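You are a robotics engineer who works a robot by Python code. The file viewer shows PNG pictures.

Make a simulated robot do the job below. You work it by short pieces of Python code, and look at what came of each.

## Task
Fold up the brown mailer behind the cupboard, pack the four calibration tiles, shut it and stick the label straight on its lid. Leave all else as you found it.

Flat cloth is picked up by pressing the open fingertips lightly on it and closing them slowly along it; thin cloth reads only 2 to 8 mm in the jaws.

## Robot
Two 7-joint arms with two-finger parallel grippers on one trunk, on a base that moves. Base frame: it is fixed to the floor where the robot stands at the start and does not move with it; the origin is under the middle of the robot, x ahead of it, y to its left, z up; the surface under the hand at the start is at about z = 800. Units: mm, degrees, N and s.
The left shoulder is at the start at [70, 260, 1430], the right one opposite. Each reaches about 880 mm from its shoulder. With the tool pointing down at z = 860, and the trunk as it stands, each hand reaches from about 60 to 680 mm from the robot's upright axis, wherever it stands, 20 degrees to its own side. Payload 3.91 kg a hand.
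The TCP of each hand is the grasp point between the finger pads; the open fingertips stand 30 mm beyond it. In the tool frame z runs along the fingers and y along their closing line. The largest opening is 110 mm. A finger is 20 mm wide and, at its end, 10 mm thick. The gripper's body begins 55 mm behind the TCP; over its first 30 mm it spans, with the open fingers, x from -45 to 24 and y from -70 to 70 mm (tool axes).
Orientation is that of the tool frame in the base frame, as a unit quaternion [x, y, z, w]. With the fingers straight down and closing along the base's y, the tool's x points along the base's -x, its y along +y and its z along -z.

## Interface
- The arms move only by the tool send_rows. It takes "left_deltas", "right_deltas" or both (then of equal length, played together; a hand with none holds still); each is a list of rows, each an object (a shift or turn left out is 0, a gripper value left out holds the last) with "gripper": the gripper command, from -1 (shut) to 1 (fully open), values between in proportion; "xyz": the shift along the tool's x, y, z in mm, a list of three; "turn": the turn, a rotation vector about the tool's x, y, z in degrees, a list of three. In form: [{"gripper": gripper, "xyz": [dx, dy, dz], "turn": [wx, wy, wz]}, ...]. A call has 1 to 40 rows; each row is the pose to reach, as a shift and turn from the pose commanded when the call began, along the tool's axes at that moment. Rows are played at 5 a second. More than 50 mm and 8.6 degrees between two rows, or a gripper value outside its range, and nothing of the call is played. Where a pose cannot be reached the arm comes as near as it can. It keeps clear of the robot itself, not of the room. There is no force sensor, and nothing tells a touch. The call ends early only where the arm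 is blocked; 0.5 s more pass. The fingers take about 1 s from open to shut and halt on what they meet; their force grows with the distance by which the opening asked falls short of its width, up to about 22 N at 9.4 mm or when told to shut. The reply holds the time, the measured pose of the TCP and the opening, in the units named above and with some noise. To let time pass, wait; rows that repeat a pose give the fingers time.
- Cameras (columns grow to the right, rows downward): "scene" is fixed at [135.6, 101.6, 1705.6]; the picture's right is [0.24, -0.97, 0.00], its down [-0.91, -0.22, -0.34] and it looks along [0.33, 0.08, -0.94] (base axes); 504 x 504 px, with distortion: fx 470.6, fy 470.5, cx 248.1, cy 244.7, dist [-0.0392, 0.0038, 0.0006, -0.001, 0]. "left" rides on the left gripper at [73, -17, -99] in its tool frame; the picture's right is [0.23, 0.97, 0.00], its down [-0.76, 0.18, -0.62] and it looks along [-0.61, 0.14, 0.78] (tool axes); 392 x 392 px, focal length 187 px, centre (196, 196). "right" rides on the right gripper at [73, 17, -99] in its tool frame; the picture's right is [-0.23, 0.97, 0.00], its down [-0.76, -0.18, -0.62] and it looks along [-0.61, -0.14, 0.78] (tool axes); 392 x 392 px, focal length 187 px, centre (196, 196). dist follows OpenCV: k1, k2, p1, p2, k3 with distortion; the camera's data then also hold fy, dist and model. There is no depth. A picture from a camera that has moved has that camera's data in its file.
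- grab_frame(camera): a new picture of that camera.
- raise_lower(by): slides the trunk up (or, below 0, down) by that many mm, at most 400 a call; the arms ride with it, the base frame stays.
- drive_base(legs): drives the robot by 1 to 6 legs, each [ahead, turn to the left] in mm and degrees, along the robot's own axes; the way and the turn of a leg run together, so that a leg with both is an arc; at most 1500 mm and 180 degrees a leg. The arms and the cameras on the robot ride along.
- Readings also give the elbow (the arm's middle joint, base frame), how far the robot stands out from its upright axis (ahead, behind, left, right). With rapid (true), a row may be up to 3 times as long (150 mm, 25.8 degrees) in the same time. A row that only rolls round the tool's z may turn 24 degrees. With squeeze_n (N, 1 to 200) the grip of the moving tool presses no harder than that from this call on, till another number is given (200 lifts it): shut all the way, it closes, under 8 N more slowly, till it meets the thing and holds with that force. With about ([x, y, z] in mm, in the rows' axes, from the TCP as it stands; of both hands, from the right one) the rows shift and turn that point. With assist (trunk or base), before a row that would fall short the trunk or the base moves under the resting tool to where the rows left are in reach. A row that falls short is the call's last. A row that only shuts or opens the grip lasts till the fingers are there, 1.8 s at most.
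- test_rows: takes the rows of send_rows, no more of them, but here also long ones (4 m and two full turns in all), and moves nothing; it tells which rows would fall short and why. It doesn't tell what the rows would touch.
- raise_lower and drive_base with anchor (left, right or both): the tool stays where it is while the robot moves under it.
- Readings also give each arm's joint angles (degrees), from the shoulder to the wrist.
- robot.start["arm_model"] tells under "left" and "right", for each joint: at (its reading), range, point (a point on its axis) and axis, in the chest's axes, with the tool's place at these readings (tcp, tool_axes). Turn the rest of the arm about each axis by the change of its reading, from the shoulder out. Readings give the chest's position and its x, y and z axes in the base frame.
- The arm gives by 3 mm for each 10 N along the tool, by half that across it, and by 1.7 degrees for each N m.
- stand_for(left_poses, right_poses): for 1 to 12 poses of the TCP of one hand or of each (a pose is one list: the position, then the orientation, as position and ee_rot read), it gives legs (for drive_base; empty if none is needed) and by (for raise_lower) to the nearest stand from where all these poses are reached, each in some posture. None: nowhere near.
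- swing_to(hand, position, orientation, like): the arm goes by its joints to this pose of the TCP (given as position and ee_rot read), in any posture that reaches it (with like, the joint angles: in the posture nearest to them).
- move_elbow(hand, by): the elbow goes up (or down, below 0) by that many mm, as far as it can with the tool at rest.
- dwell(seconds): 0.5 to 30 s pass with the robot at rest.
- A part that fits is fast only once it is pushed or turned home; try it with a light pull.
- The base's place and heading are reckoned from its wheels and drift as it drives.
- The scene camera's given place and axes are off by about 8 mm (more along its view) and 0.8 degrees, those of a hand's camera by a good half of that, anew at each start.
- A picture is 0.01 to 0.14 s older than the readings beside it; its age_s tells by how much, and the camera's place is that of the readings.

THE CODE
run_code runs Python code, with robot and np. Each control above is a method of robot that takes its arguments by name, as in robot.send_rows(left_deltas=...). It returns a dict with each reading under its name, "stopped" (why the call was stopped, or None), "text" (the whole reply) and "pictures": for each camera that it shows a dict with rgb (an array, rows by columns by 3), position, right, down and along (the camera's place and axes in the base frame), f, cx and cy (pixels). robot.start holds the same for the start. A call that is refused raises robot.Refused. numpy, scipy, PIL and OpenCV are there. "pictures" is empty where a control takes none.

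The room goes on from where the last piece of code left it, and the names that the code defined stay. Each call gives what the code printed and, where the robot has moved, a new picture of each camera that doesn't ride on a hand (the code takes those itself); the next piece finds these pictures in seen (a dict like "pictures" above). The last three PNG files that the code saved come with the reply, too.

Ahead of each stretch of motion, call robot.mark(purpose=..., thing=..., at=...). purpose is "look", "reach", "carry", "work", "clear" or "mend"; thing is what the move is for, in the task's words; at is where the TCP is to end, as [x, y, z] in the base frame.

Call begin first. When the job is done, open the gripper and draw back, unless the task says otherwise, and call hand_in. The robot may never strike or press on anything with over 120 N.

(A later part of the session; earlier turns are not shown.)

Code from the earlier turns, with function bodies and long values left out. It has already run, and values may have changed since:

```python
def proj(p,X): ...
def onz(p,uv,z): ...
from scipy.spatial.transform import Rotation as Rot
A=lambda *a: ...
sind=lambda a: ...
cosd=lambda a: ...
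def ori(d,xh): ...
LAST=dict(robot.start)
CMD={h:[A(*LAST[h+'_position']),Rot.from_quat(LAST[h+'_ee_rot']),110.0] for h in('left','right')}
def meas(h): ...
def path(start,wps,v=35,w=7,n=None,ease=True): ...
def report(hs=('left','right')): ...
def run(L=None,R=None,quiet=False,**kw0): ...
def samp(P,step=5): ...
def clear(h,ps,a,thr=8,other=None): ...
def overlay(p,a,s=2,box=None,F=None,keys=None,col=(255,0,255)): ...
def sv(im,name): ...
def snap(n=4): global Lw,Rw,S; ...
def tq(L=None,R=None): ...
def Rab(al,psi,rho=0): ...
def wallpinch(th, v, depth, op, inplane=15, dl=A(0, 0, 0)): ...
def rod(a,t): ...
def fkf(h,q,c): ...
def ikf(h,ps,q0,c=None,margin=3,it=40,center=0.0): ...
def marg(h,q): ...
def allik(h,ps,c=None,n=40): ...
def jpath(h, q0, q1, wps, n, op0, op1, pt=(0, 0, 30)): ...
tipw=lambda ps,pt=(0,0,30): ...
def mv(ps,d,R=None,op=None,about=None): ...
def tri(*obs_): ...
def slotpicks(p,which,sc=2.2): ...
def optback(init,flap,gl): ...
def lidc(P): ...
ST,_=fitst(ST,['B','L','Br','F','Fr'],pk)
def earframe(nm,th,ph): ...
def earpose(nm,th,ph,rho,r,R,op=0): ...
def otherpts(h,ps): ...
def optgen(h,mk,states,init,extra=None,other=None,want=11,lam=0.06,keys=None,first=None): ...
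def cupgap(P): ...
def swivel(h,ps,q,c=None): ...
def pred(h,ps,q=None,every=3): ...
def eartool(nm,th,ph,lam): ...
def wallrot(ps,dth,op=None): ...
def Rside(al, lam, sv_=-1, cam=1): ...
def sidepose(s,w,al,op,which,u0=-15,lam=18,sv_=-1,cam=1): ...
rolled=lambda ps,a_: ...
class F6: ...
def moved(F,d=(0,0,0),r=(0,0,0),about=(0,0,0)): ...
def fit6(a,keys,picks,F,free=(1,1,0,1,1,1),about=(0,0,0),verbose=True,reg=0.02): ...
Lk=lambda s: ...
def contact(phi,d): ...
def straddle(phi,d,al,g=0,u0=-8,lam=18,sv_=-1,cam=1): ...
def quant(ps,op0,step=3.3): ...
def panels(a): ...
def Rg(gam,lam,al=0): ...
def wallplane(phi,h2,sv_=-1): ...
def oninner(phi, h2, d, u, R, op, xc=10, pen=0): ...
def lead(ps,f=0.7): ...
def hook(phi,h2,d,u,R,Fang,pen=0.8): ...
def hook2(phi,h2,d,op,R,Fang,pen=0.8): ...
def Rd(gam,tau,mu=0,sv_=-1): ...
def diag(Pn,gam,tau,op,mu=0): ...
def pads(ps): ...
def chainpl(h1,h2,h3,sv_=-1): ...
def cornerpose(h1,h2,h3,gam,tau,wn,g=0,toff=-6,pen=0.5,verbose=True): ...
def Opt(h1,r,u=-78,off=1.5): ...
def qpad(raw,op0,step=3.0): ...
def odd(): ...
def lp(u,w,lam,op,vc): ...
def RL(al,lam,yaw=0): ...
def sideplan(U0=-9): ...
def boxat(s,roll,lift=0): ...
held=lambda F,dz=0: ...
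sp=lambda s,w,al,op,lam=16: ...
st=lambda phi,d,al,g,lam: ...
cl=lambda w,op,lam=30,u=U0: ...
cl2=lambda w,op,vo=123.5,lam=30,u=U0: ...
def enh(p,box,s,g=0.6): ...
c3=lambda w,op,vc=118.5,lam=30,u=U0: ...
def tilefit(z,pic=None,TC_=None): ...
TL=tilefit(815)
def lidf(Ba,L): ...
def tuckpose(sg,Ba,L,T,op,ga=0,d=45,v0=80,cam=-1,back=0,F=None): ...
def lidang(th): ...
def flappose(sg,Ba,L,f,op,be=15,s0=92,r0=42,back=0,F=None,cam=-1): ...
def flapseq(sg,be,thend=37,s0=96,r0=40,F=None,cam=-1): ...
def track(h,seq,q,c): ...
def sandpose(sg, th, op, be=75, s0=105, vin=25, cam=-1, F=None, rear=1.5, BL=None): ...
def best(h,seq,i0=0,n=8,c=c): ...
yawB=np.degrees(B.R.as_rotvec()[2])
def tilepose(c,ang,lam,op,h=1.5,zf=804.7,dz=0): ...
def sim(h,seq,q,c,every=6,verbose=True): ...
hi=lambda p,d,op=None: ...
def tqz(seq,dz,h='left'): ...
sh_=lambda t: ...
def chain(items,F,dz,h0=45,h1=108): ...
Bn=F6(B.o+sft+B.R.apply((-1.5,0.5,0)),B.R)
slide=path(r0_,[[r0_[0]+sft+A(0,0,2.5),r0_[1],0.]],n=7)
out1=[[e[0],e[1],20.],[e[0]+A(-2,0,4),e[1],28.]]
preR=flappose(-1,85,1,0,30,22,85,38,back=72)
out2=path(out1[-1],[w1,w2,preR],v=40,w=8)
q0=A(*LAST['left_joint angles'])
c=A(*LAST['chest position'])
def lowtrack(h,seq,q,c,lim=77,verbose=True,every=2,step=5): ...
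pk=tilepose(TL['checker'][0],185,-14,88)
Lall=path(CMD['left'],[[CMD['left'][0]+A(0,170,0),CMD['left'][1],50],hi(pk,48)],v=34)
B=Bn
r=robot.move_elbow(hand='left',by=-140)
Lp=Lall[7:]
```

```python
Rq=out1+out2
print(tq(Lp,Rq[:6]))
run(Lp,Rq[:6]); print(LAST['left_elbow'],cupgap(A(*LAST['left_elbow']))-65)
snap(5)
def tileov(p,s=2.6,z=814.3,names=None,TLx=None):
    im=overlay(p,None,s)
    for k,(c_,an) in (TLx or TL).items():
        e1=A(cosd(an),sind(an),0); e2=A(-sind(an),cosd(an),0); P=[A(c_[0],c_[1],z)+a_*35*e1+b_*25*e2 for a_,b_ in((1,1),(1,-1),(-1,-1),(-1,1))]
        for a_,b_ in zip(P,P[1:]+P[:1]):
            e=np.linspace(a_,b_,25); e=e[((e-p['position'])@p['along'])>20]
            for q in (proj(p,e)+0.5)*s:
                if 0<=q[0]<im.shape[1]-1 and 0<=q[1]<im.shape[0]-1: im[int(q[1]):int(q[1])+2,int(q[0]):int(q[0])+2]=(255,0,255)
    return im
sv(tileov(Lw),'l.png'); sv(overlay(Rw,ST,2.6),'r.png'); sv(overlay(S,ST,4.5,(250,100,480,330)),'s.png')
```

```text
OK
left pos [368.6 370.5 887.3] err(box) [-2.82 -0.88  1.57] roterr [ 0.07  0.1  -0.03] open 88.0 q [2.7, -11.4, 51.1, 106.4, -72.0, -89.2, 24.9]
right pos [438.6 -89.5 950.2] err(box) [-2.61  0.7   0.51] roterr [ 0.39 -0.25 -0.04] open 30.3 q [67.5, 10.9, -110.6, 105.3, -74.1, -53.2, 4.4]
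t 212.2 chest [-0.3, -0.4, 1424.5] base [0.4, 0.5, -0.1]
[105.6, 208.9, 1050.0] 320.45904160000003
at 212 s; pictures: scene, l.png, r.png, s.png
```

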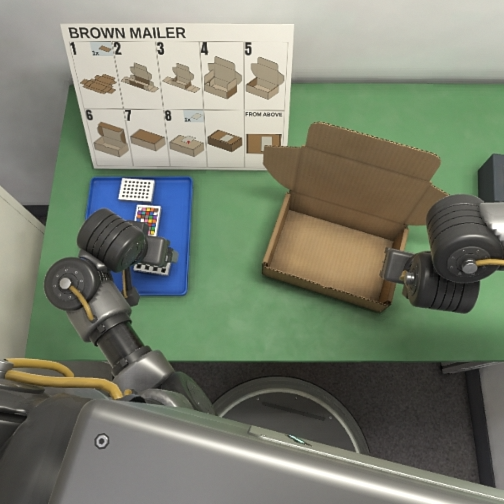

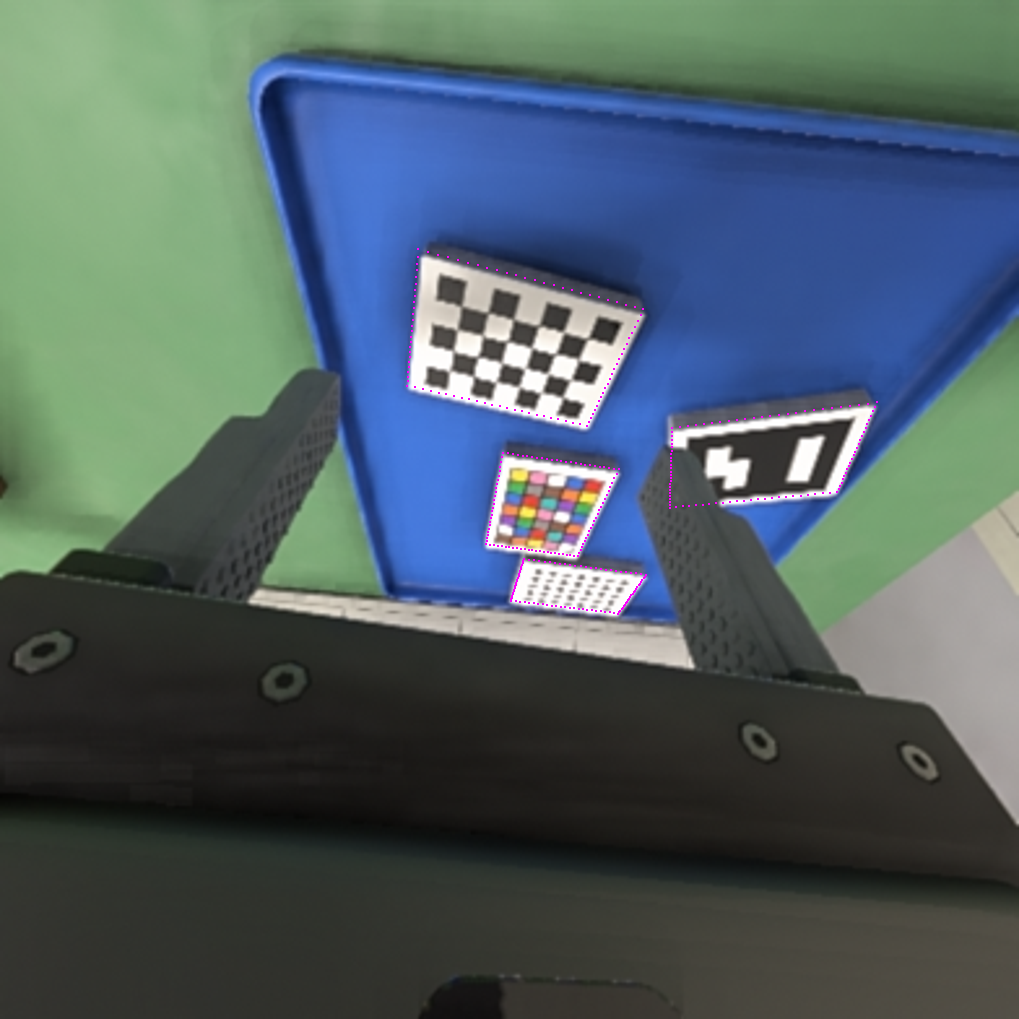

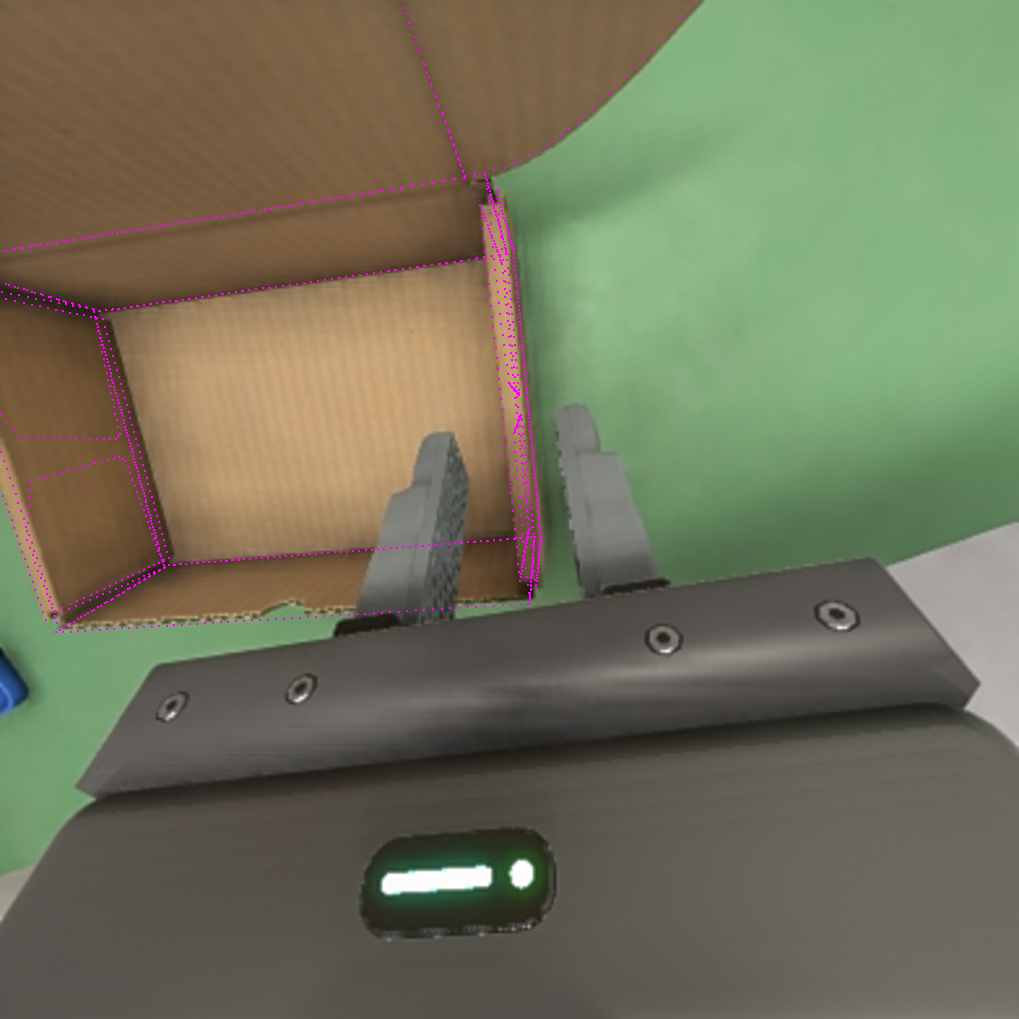

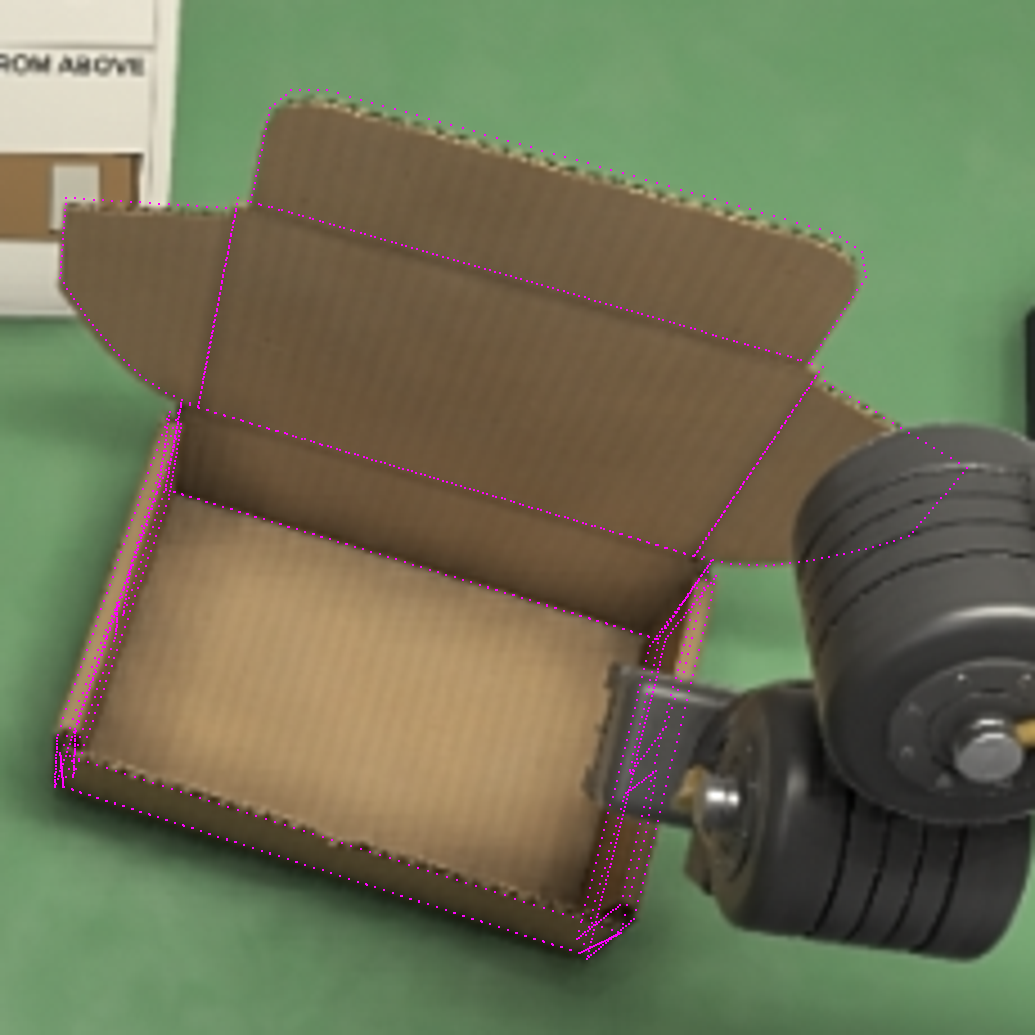

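```python
ST.update(F=85,B=85.2,L=1.5)
off=A(2.5,0.5,-0.9)
sh3=lambda p,d:[p[0]+d,p[1],p[2]]
opn=lambda p,op:[p[0],p[1],float(op)]
def midp(a,b,s,z,op,sr=None):
    return [np.r_[(a[0]+(b[0]-a[0])*s)[:2],z],a[1]*Rot.from_rotvec((a[1].inv()*b[1]).as_rotvec()*(s if sr is None else sr)),float(op)]
def carry(pk,pl,h=100):
    s1=(pk[0][1]-225)/(pk[0][1]-pl[0][1])
    wp=[sh3(opn(pk,0),A(0,-2,30)),midp(pk,pl,s1,pl[0][2]+h,0),sh3(opn(pl,0),A(0,10,h-10)),hi(pl,30,0),hi(pl,6,0)]
    return path(opn(pk,0),wp,v=42,w=8)+[opn(pl,0)]
def tileclear(seq,pk,cw,an):
    # the held tile against the box and the tray
    e1=A(cosd(an),sind(an),0); e2=A(-sind(an),cosd(an),0); g=np.linspace(-1,1,8)
    P=np.array([A(cw[0],cw[1],z)+a*35*e1+b*25*e2 for a in g for b in g for z in(805,814)]); Pl=pk[1].inv().apply(P-pk[0])
    from scipy.spatial import cKDTree
    T=cKDTree(np.vstack([B.w(samp(Q,3)) for k,Q in panels(ST).items() if k!='base']))
    return [int(T.query(p[1].apply(Pl)+p[0])[0].min()) for p in seq]
pk1=sh3(pk,off)
pl1=sh3(tilepose(B.w((-22,-43,0)),180+yawB,-14,80,zf=803.5),off+A(0,0,0.8))
C1=carry(pk1,pl1)
print(len(C1),tileclear(C1,pk1,TL['checker'][0],TL['checker'][1]))
for i,p_ in enumerate(C1):
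    cl_=clear('left',opn(p_,80 if i>len(C1)-3 else 70),ST,9,preR)
    if cl_: print(i,cl_)
D1=path(CMD['left'],[hi(pk1,8)],n=3)+[pk1]
print(tq(D1+[opn(pk1,0)]+C1))
```

```text
17 [181, 175, 158, 127, 90, 54, 29, 26, 25, 29, 34, 38, 37, 34, 31, 29, 29]
15 ['f-/base 9']
16 ['f+/table 4', 'f+/base 4', 'f-/table 4', 'f-/base 3', 'body/Ir 7']
(row 19: the arm would meet the other arm; short by 28.0 mm and 0.0 degrees; the last pose is in reach with th
at 212 s; pictures: scene
```

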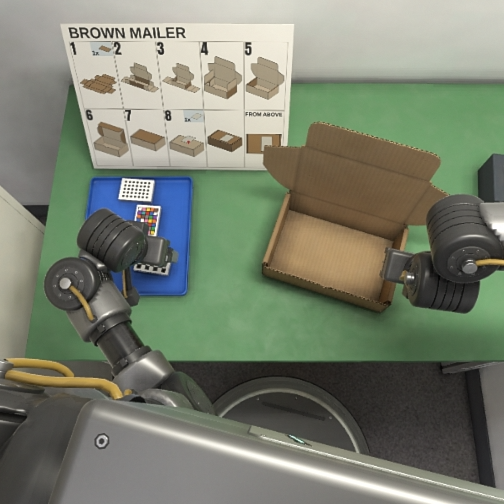

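```python
Rrest=Rq[6:]
Lall=D1+[opn(pk1,72),opn(pk1,0),opn(pk1,0)]+C1
print(len(Rrest),tq(Lall,Rrest))
n1=len(D1)+3
ok=run(Lall[:n1],Rrest[:n1])
print(LAST['left_opening'])
if ok and 65<LAST['left_opening']<73:
    robot.mark(purpose='carry',thing='checker calibration tile',at=[float(x) for x in pl1[0]])
    t=tq(C1,Rrest[n1:]); print(t)
    if t=='OK':
        run(C1[:-3],Rrest[n1:]); print(LAST['left_elbow'])
snap(4); sv(overlay(Lw,ST,2.6),'l.png'); sv(overlay(Rw,ST,2.6),'r.png')
```

```text
12 OK
left pos [370.8 370.7 838.4] err(box) [-3.09 -1.21  1.57] roterr [0.14 0.11 0.33] open 69.0 q [-8.7, 5.6, 23.1, 98.7, -48.7, -74.0, 33.0]
right pos [ 483.4 -152.5 1041. ] err(box) [-1.42 -0.    1.15] roterr [ 0.28 -0.39 -0.03] open 30.3 q [80.6, 36.1, -106.8, 112.2, -48.6, -20.0, -77.5]
t 214.3 chest [-0.4, -0.3, 1424.6] base [0.4, 0.5, -0.1]
69.0
OK
left pos [442.4 -11.9 893.8] err(box) [-0.94 -2.64  0.04] roterr [-0.01  0.09  0.06] open 69.0 q [15.5, -2.1, -45.8, 86.1, -12.1, -87.9, 53.4]
right pos [ 549.5 -162.6 1057.7] err(box) [-2.54  1.65  1.15] roterr [ 0.3  -0.04  0.07] open 30.3 q [86.2, 30.7, -108.9, 88.8, -50.8, 10.5, -115.2]
t 218.6 chest [-0.4, -0.6, 1424.3] base [0.4, 0.5, -0.1]
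[194.3, 222.9, 1063.2]
at 219 s; pictures: scene, l.png, r.png
```

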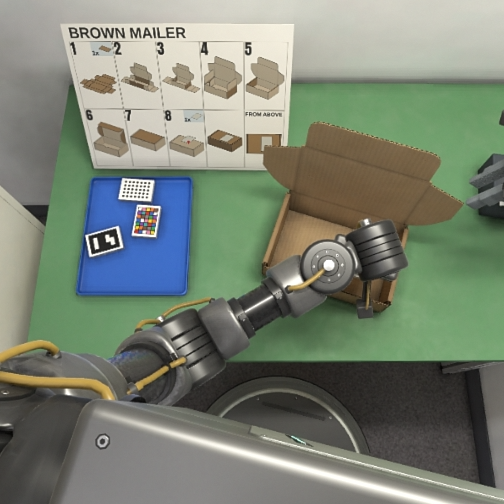

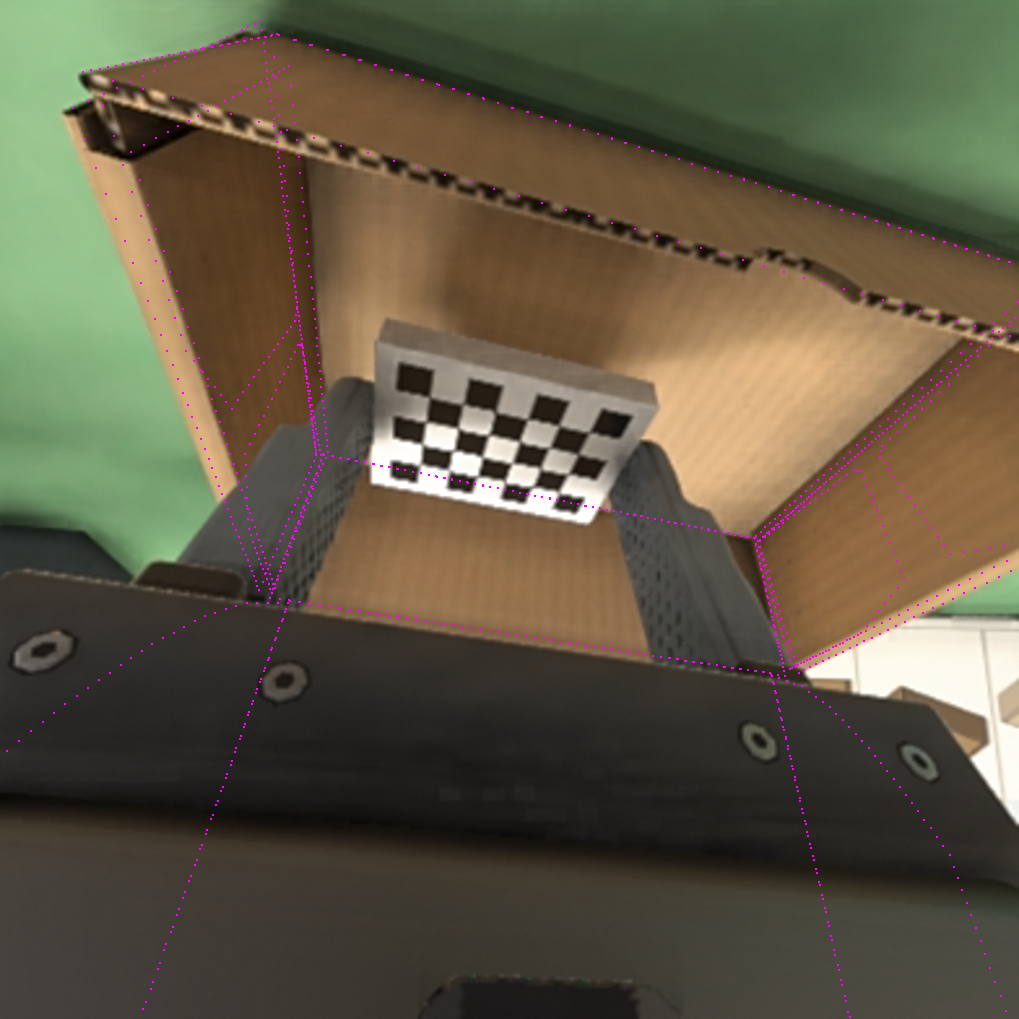

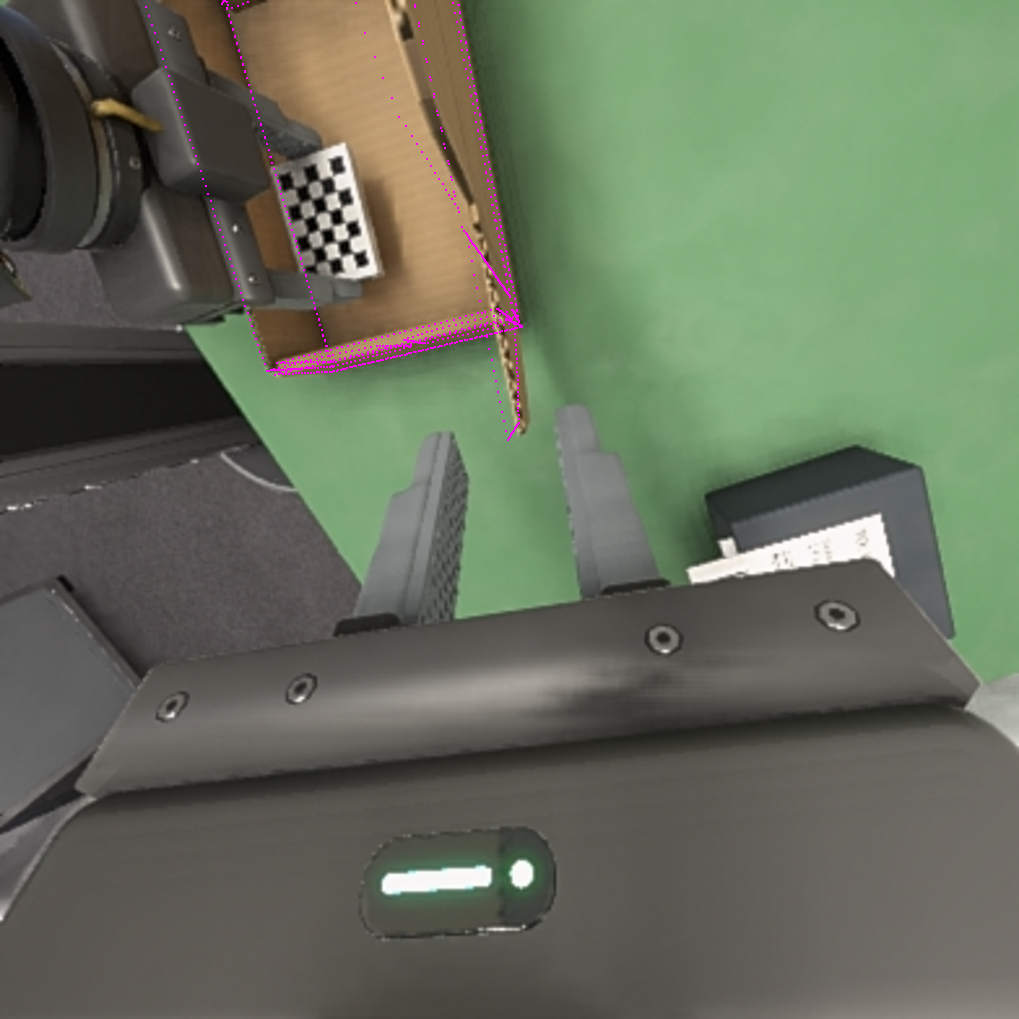

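```python
pl1=sh3(pl1,B.R.apply((-1.2,2,0.7)))
Lp=path(CMD['left'],[hi(pl1,7,0)],n=2)+[opn(pl1,0)]
def back(pl,pk,op0,op1,h=100,hv=40):
    s1=(225-pl[0][1])/(pk[0][1]-pl[0][1])
    wp=[hi(pl,35,op0),sh3(opn(pl,op0),A(0,10,h-12)),midp(pl,pk,s1,pl[0][2]+h-2,op1),hi(pk,hv,op1)]
    return path(opn(pl,op0),wp,v=43,w=8)
pk2=sh3(tilepose(TL['dots'][0],190,-13,88),off)
Bk=back(pl1,pk2,82,88)
print(len(Bk),tq(Lp+[opn(pl1,82)]+Bk+[pk2]))
for i,p_ in enumerate(Bk+[pk2]):
    cl_=clear('left',p_,ST,9,preR)
    if cl_: print(i,cl_)
run(Lp)
robot.mark(purpose='reach',thing='dot calibration tile',at=[float(x) for x in pk2[0]])
run([opn(pl1,82)]+Bk[:-5]); print(LAST['left_elbow'],cupgap(A(*LAST['left_elbow']))-65)
if cupgap(A(*LAST['left_elbow']))-65>140:
    run(Bk[-5:]); print(LAST['left_elbow'],cupgap(A(*LAST['left_elbow']))-65)
snap(4); sv(tileov(Lw),'l.png')
```

```text
17 OK
17 ['f+/table 4', 'f-/table 4']
left pos [442.8  -9.7 837.9] err(box) [ 0.33 -0.58  0.77] roterr [0.2 0.1 0.2] open 69.0 q [16.7, -1.2, -50.0, 75.9, -9.4, -77.8, 54.9]
right pos [ 549.7 -162.6 1057.6] err(box) [-2.34  1.66  1.05] roterr [ 0.3  -0.04  0.07] open 30.3 q [86.2, 30.7, -108.9, 88.8, -50.8, 10.5, -115.2]
t 219.5 chest [-0.1, -0.6, 1424.3] base [0.4, 0.5, -0.1]
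left pos [492.1 320.8 925.9] err(box) [-2.57  2.56  2.26] roterr [0.01 0.31 0.16] open 88.1 q [7.7, -1.0, 14.1, 99.2, -15.2, -93.7, 6.7]
right pos [ 549.4 -163.  1057.6] err(box) [-2.6   1.24  1.05] roterr [ 0.3  -0.04  0.07] open 30.3 q [86.2, 30.7, -108.9, 88.8, -50.8, 10.5, -115.2]
t 223.1 chest [-0.5, -1.0, 1424.3] base [0.4, 0.5, -0.1]
[150.9, 258.4, 1053.6] 283.04472039999996
left pos [514.8 456.4 879.2] err(box) [-1.3   0.2   2.42] roterr [-0.04  0.2   0.16] open 88.1 q [15.2, 6.3, 29.0, 78.2, -16.7, -82.1, -2.8]
right pos [ 549.7 -162.3 1057.6] err(box) [-2.36  1.96  1.05] roterr [ 0.3  -0.04  0.07] open 30.3 q [86.2, 30.7, -108.9, 88.8, -50.8, 10.5, -115.2]
t 224.5 chest [0.4, 0.1, 1424.4] base [0.4, 0.5, -0.1]
[194.1, 317.8, 1068.6] 235.51158759999998
at 225 s; pictures: scene, l.png
```

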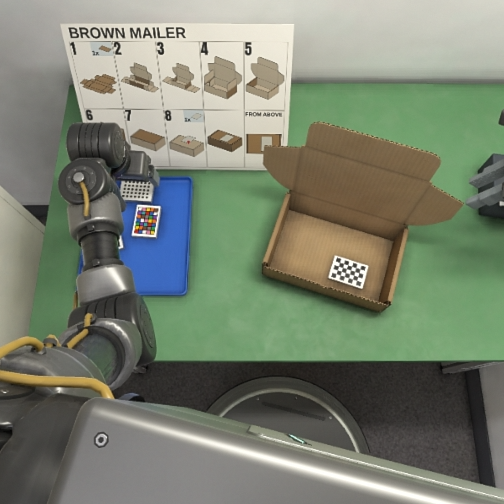

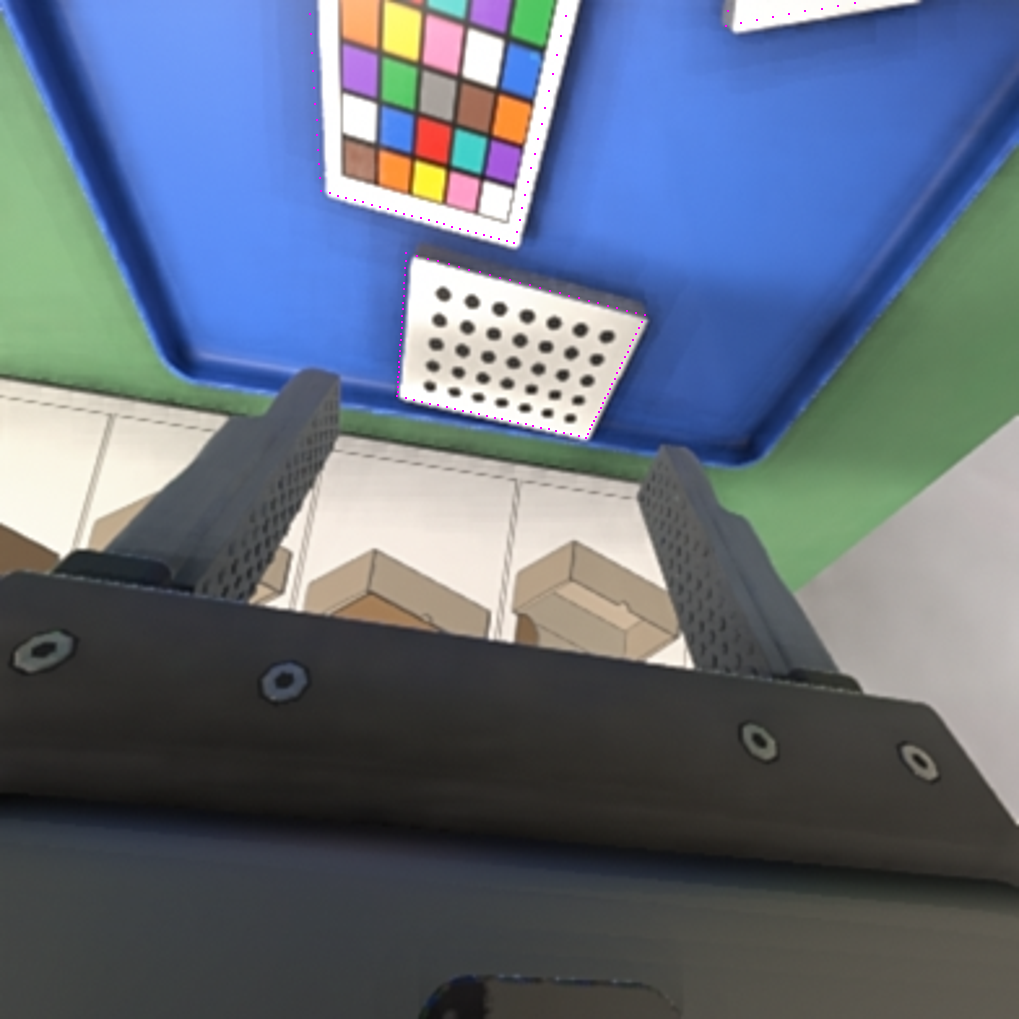

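```python
print(B.b(onz(S,A(349.0,272.0),813)))
pk2=sh3(tilepose(TL['dots'][0],190,-13,88),A(1.3,0,-1.8))
pl2=sh3(tilepose(B.w((38,-43,0)),180+yawB,-13,80,zf=803.5),A(0.5,1,0.4))
D2=path(CMD['left'],[hi(pk2,7)],n=2)+[pk2,opn(pk2,0)]
C2=carry(pk2,pl2)
print(len(C2),tileclear(C2,pk2,TL['dots'][0],TL['dots'][1]))
for i,p_ in enumerate(C2):
    cl_=clear('left',opn(p_,82 if i>len(C2)-3 else 70),ST,10,preR)
    if cl_: print(i,cl_)
t=tq(D2+C2); print(t)
if t=='OK':
    ok=run(D2); zg=meas('left')[0][2]
    if ok and 65<LAST['left_opening']<73:
        robot.mark(purpose='carry',thing='dot calibration tile',at=[float(x) for x in pl2[0]])
        run(C2); print(zg,meas('left')[0][2])
snap(4); sv(overlay(Lw,ST,2.6),'l.png'); sv(overlay(Rw,ST,2.6),'r.png')
```

```text
[-21.31 -42.18   9.5 ]
19 [251, 241, 223, 194, 157, 114, 71, 38, 30, 28, 26, 25, 23, 23, 22, 19, 16, 15, 14]
17 ['f+/base 9', 'f-/base 9']
18 ['f+/table 4', 'f+/base 3', 'f-/table 4', 'f-/base 3', 'body/Ir 9']
OK
left pos [514.3 456.1 836.8] err(box) [-0.62  0.46  0.92] roterr [0.06 0.22 0.29] open 68.9 q [14.7, 8.7, 25.6, 69.8, -17.3, -73.8, 0.5]
right pos [ 549.6 -162.4 1057.6] err(box) [-2.45  1.85  1.05] roterr [ 0.3  -0.04  0.07] open 30.3 q [86.2, 30.7, -108.9, 88.8, -50.8, 10.5, -115.2]
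t 226.6 chest [0.3, -0.1, 1424.0] base [0.4, 0.5, -0.1]
left pos [500.3 -13.7 837.3] err(box) [-1.58  1.79  0.42] roterr [-0.03  0.24 -0.17] open 68.9 q [21.9, -7.4, -42.2, 62.7, -5.3, -73.7, 43.2]
right pos [ 549.7 -162.6 1057.5] err(box) [-2.34  1.66  0.95] roterr [ 0.3  -0.04  0.07] open 30.3 q [86.2, 30.7, -108.9, 88.8, -50.8, 10.5, -115.2]
t 231.5 chest [0.4, -0.3, 1424.0] base [0.4, 0.5, -0.1]
836.8 837.3
at 231 s; pictures: scene, l.png, r.png
```

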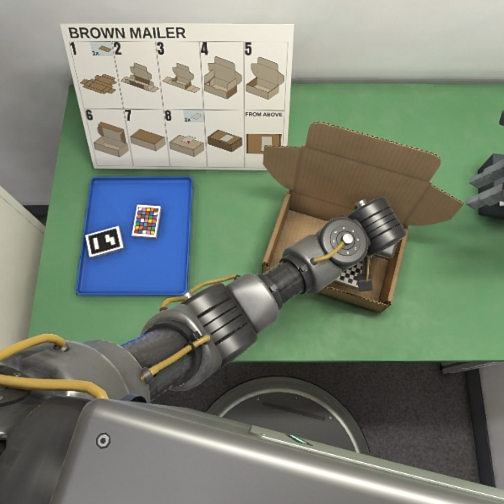

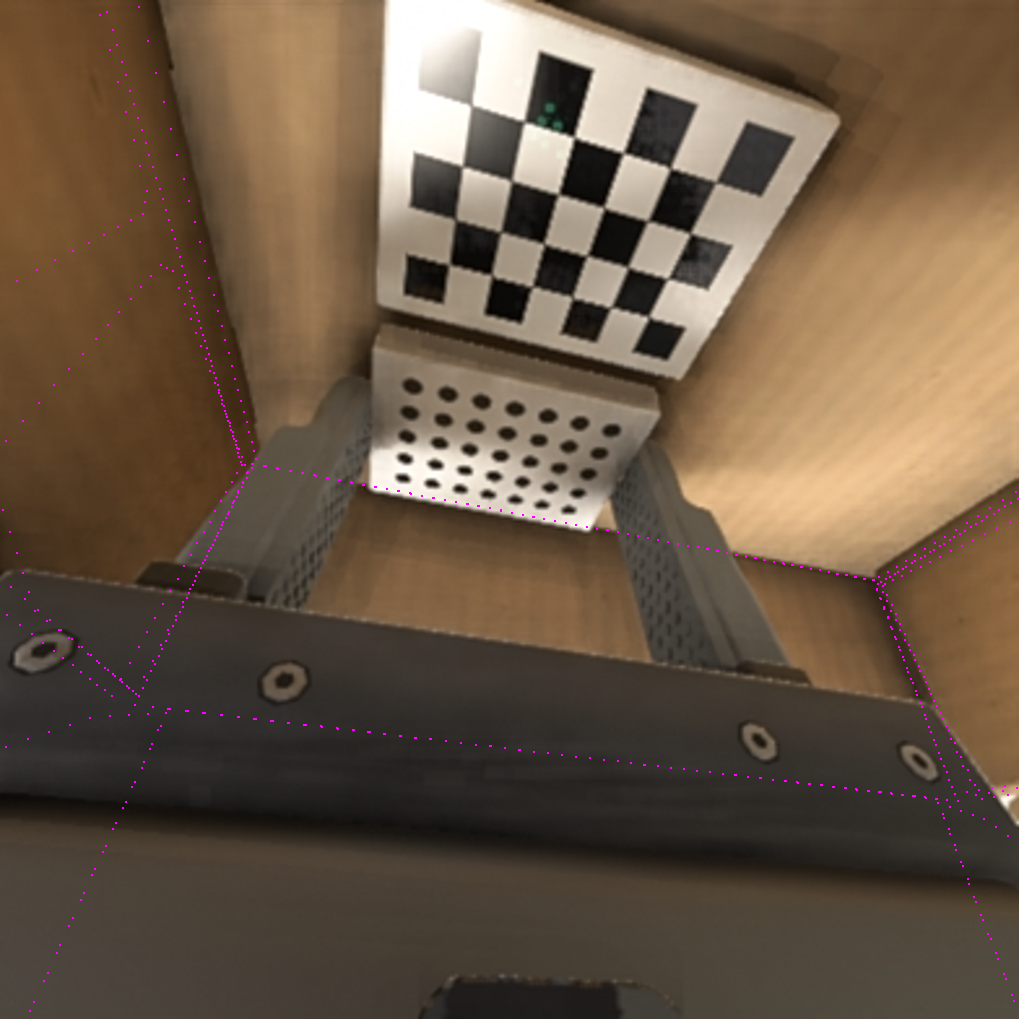

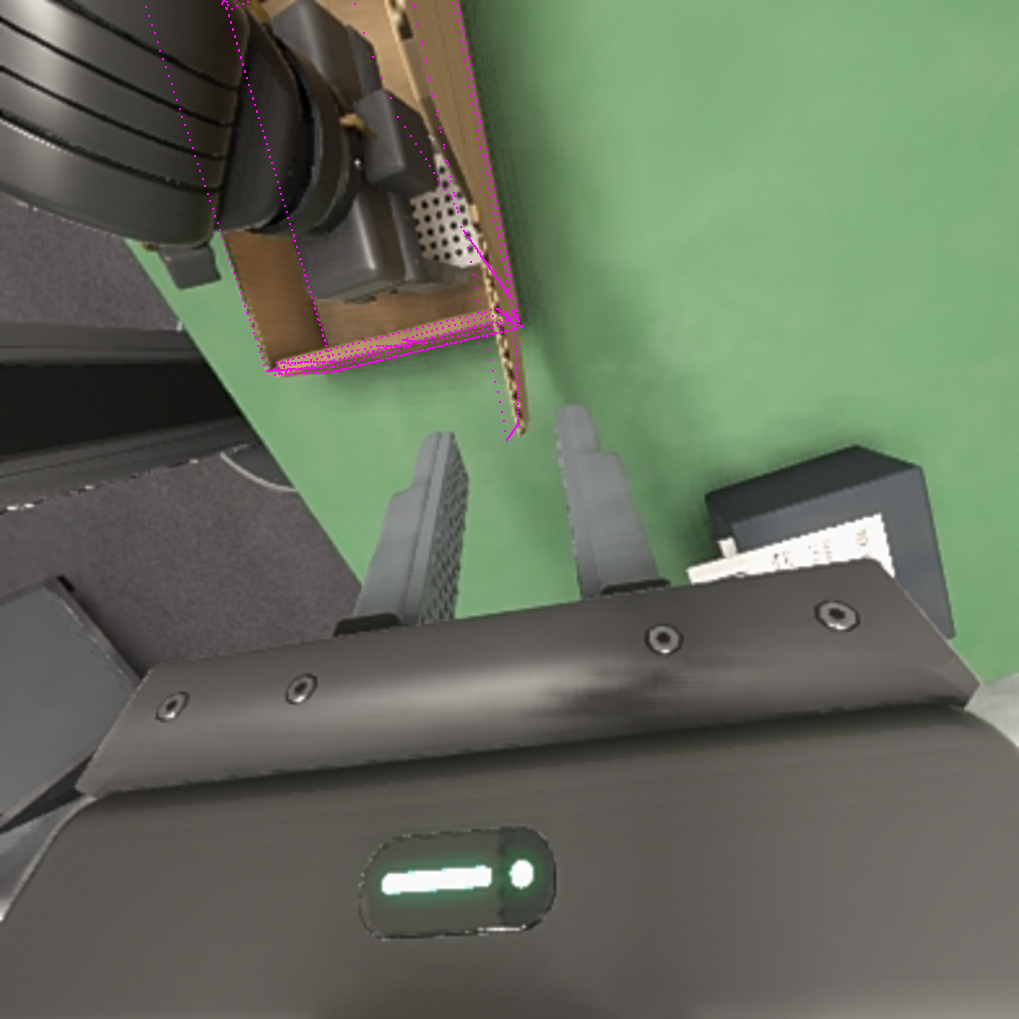

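```python
pl2=hi(pl2,-1.3)
pk3=sh3(tilepose(TL['marker'][0],121.2,0,68),A(2,0,-0.5))
def back(pl,pk,op0,op1,h=100,hv=40,sr=None):
    s1=(225-pl[0][1])/(pk[0][1]-pl[0][1])
    wp=[hi(pl,35,op0),sh3(opn(pl,op0),A(-6,10,h-12)),midp(pl,pk,s1,pl[0][2]+h-2,op1,sr),hi(pk,hv,op1)]
    return path(opn(pl,op0),wp,v=43,w=8)
Bk=back(pl2,pk3,82,68,sr=0.4)
pl3=sh3(tilepose(B.w((-22,43,0)),90+yawB,0,58,zf=803.5),A(1.5,0,0.3))
C3=carry(pk3,pl3)
rel=[opn(pl2,72),opn(pl2,82)]
print(len(Bk),tq(rel+Bk+[pk3]+C3))
for i,p_ in enumerate(Bk+[pk3]):
    cl_=clear('left',p_,ST,10,preR)
    if cl_: print(i,cl_)
print(tileclear(C3,pk3,TL['marker'][0],TL['marker'][1]))
for i,p_ in enumerate(C3):
    cl_=clear('left',opn(p_,60 if i>len(C3)-3 else 50),ST,10,preR)
    if cl_: print(i,cl_)
pred('left',Bk+[pk3]+C3,every=4)
```

```text
18 (row 12: the arm would meet the robot's body; short by 33.0 mm and 3.0 degrees; another posture of the arm rea
18 ['f+/table 5', 'f-/table 5']
[282, 278, 264, 239, 203, 161, 115, 72, 38, 26, 24, 23, 31, 33, 31, 29, 29]
15 ['f+/base 9', 'f-/base 9']
16 ['f+/table 4', 'f+/base 3', 'f-/table 4', 'f-/base 3']
   0 [ 22.  -7. -42.  67.  -6. -77.  43.] [ 229.  192. 1086.] 0.0
   4 [ 16.  -5. -32.  88. -12. -93.  35.] [ 200.  210. 1071.] 0.0
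   8 [   4.   -7.    2.  104.  -24. -101.   -3.] [ 130.  216. 1052.] 0.0
   12 [   7.   -8.   31.  104.  -28. -104.  -45.] [ 140.  223. 1053.] 0.0
   16 [   9.    1.   44.   92.  -33. -100.  -68.] [ 153.  285. 1055.] 0.0
   20 [  9.   2.  45.  89. -36. -99. -70.] [ 153.  298. 1056.] 0.0
   24 [   9.   -9.   36.  103.  -39. -109.  -70.] [ 152.  221. 1055.] 0.0
   28 [   8.  -13.    8.  100.  -41. -111.  -53.] [ 150.  180. 1062.] 0.0
   32 [  13.  -10.  -11.   84.  -40. -101.  -42.] [ 181.  190. 1068.] 0.0
   35 [ 15.  -4. -21.  72. -37. -87. -36.] [ 198.  221. 1069.] 0.0
  min cupboard gap 221 max err 0.0
at 231 s; pictures: scene
```

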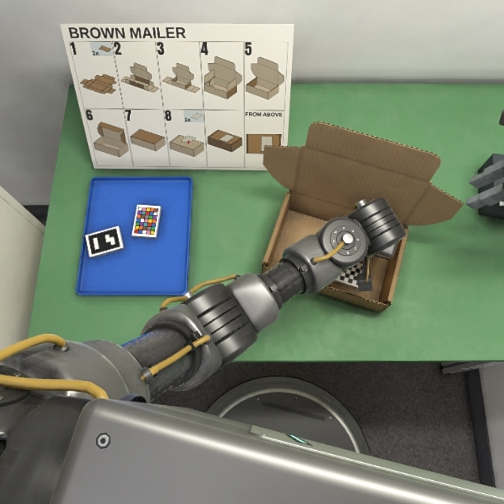

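```python
def wp_(tip,ang,lam,op,az=None):
    # fingertips at tip, camera heading ang, tool pointing lam outward along azimuth az (default: away from the left shoulder)
    if az is None: az=np.degrees(np.arctan2(tip[1]-260,tip[0]-70))
    R=ori(A(cosd(az)*sind(lam),sind(az)*sind(lam),-cosd(lam)),A(cosd(ang),sind(ang),0)); return [A(*tip)-R.apply((0,0,30)),R,float(op)]
for xm,lm,daz in((490,10,0),(490,10,10),(490,4,10),(500,14,15),(480,0,0)):
    wp=[hi(pl2,35,82),sh3(opn(pl2,82),A(-6,10,88)),wp_((xm,225,903),155,lm,68,-5+daz),wp_((xm-40,390,875),133,lm*0.5,68,19+daz),hi(pk3,40,68)]
    Bk=path(opn(pl2,82),wp,v=43,w=8)
    wp=[sh3(opn(pk3,0),A(2,-2,30)),wp_((xm-40,380,878),111,lm*0.5,0,19+daz),wp_((xm-10,235,905),97,lm*0.8,0,-4+daz),sh3(opn(pl3,0),A(0,8,88)),hi(pl3,30,0),hi(pl3,6,0)]
    C3=path(opn(pk3,0),wp,v=42,w=8)+[opn(pl3,0)]
    print(xm,lm,daz,len(Bk),len(C3),tq(Bk+[pk3]+C3)[:75],tileclear(C3,pk3,TL['marker'][0],TL['marker'][1])[6:])
```

```text
490 10 0 18 17 OK [114, 79, 44, 23, 21, 22, 31, 33, 31, 29, 29]
490 10 10 18 17 OK [114, 79, 44, 23, 22, 22, 31, 33, 31, 29, 29]
490 4 10 19 17 (row 9: the arm would meet the robot's body; short by 9.0 mm and 1.0 degree [114, 80, 45, 25, 23, 22, 31, 33, 31, 29, 29]
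500 14 15 19 17 OK [111, 76, 46, 21, 21, 22, 31, 33, 31, 29, 29]
480 0 0 18 17 (row 8: the arm would meet the robot's body; short by 12.0 mm and 1.0 degre [113, 78, 45, 26, 23, 22, 31, 33, 31, 29, 29]
at 231 s; pictures: scene
```

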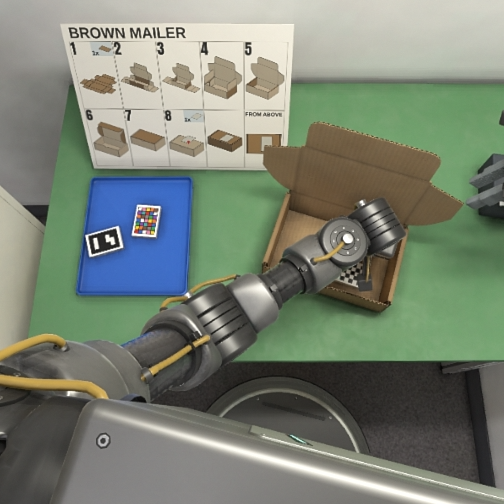

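```python
xm,lm,daz=490,11,10
wp=[hi(pl2,35,82),sh3(opn(pl2,82),A(-6,10,88)),wp_((xm,225,903),155,lm,68,-5+daz),wp_((xm-40,390,875),133,lm*0.5,68,19+daz),hi(pk3,40,68)]
Bk=path(opn(pl2,82),wp,v=43,w=8)
wp=[sh3(opn(pk3,0),A(2,-2,30)),wp_((xm-40,380,878),111,lm*0.5,0,19+daz),wp_((xm-10,235,905),97,lm*0.8,0,-4+daz),sh3(opn(pl3,0),A(0,8,88)),hi(pl3,30,0),hi(pl3,6,0)]
C3=path(opn(pk3,0),wp,v=42,w=8)+[opn(pl3,0)]
for i,p_ in enumerate(Bk+C3):
    cl_=clear('left',opn(p_,max(p_[2],55)),ST,10,preR)
    if cl_: print(i,cl_)
t=tq(rel+Bk+[pk3]+C3); print(t)
if t=='OK':
    robot.mark(purpose='reach',thing='black marker calibration tile',at=[float(x) for x in pk3[0]])
    run(rel+Bk); print(LAST['left_elbow'],cupgap(A(*LAST['left_elbow']))-65)
    snap(4); sv(tileov(Lw),'l.png')
```

```text
33 ['f+/base 9', 'f-/base 9']
34 ['f+/table 4', 'f+/base 3', 'f-/table 4', 'f-/base 3']
OK
left pos [389.5 484.8 876.5] err(box) [-4.05  1.99  0.8 ] roterr [-0.21  0.1   0.23] open 67.8 q [11.0, 2.5, 50.0, 87.7, -44.7, -99.7, -64.0]
right pos [ 549.6 -162.2 1057.6] err(box) [-2.47  2.05  1.05] roterr [ 0.3  -0.04  0.07] open 30.3 q [86.1, 30.7, -108.9, 88.8, -50.8, 10.5, -115.2]
t 236.1 chest [0.3, 0.2, 1424.9] base [0.4, 0.5, -0.1]
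[162.2, 300.6, 1057.6] 244.69533519999993
at 236 s; pictures: scene, l.png
```

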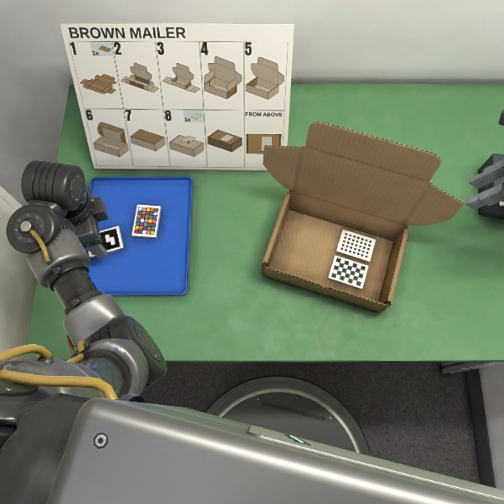

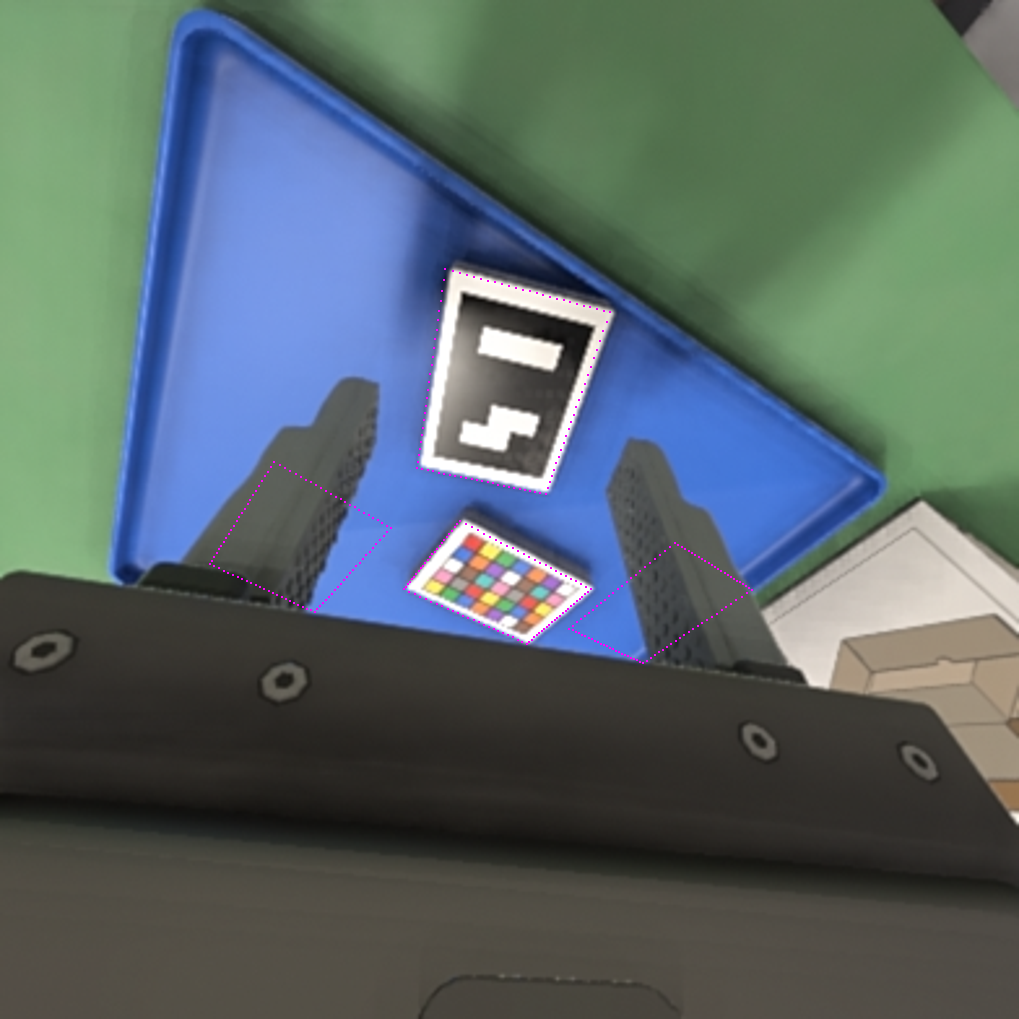

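```python
pk3=sh3(tilepose(TL['marker'][0],121.2,0,68),A(3.2,-1.5,-0.5))
D3=path(CMD['left'],[hi(pk3,7)],n=2)+[pk3,opn(pk3,0)]
wp=[sh3(opn(pk3,0),A(2,-2,30)),wp_((xm-40,380,878),111,lm*0.5,0,19+daz),wp_((xm-10,235,905),97,lm*0.8,0,-4+daz),sh3(opn(pl3,0),A(0,8,88)),hi(pl3,30,0),hi(pl3,6,0)]
C3=path(opn(pk3,0),wp,v=42,w=8)+[opn(pl3,0)]
t=tq(D3+C3); print(t)
if t=='OK':
    ok=run(D3); zg=meas('left')[0][2]
    if ok and 45<LAST['left_opening']<53:
        robot.mark(purpose='carry',thing='black marker calibration tile',at=[float(x) for x in pl3[0]])
        t=tq(C3); print(t)
        if t=='OK': run(C3); print(zg,meas('left')[0][2])
snap(4); sv(overlay(Lw,ST,2.6),'l.png'); sv(overlay(Rw,ST,2.6),'r.png')
```

```text
OK
left pos [390.8 481.5 836.7] err(box) [-3.81  0.21  1.  ] roterr [-0.11  0.3   0.23] open 48.9 q [7.6, 6.6, 42.0, 80.0, -42.0, -90.5, -59.0]
right pos [ 549.6 -162.4 1057.6] err(box) [-2.45  1.85  1.05] roterr [ 0.3  -0.04  0.07] open 30.3 q [86.1, 30.7, -108.9, 88.8, -50.8, 10.5, -115.2]
t 238.2 chest [0.3, -0.1, 1424.9] base [0.4, 0.5, -0.1]
OK
left pos [452.3  75.6 836. ] err(box) [-2.73  1.79  0.7 ] roterr [ 0.08 -0.08  0.3 ] open 48.9 q [12.5, -5.0, -23.0, 75.5, -15.6, -89.0, -55.3]
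right pos [ 549.7 -162.6 1057.5] err(box) [-2.34  1.66  0.95] roterr [ 0.3  -0.04  0.07] open 30.3 q [86.1, 30.7, -108.9, 88.8, -50.8, 10.5, -115.2]
t 242.7 chest [0.5, -0.2, 1424.8] base [0.4, 0.5, -0.1]
836.7 836.0
at 243 s; pictures: scene, l.png, r.png
```

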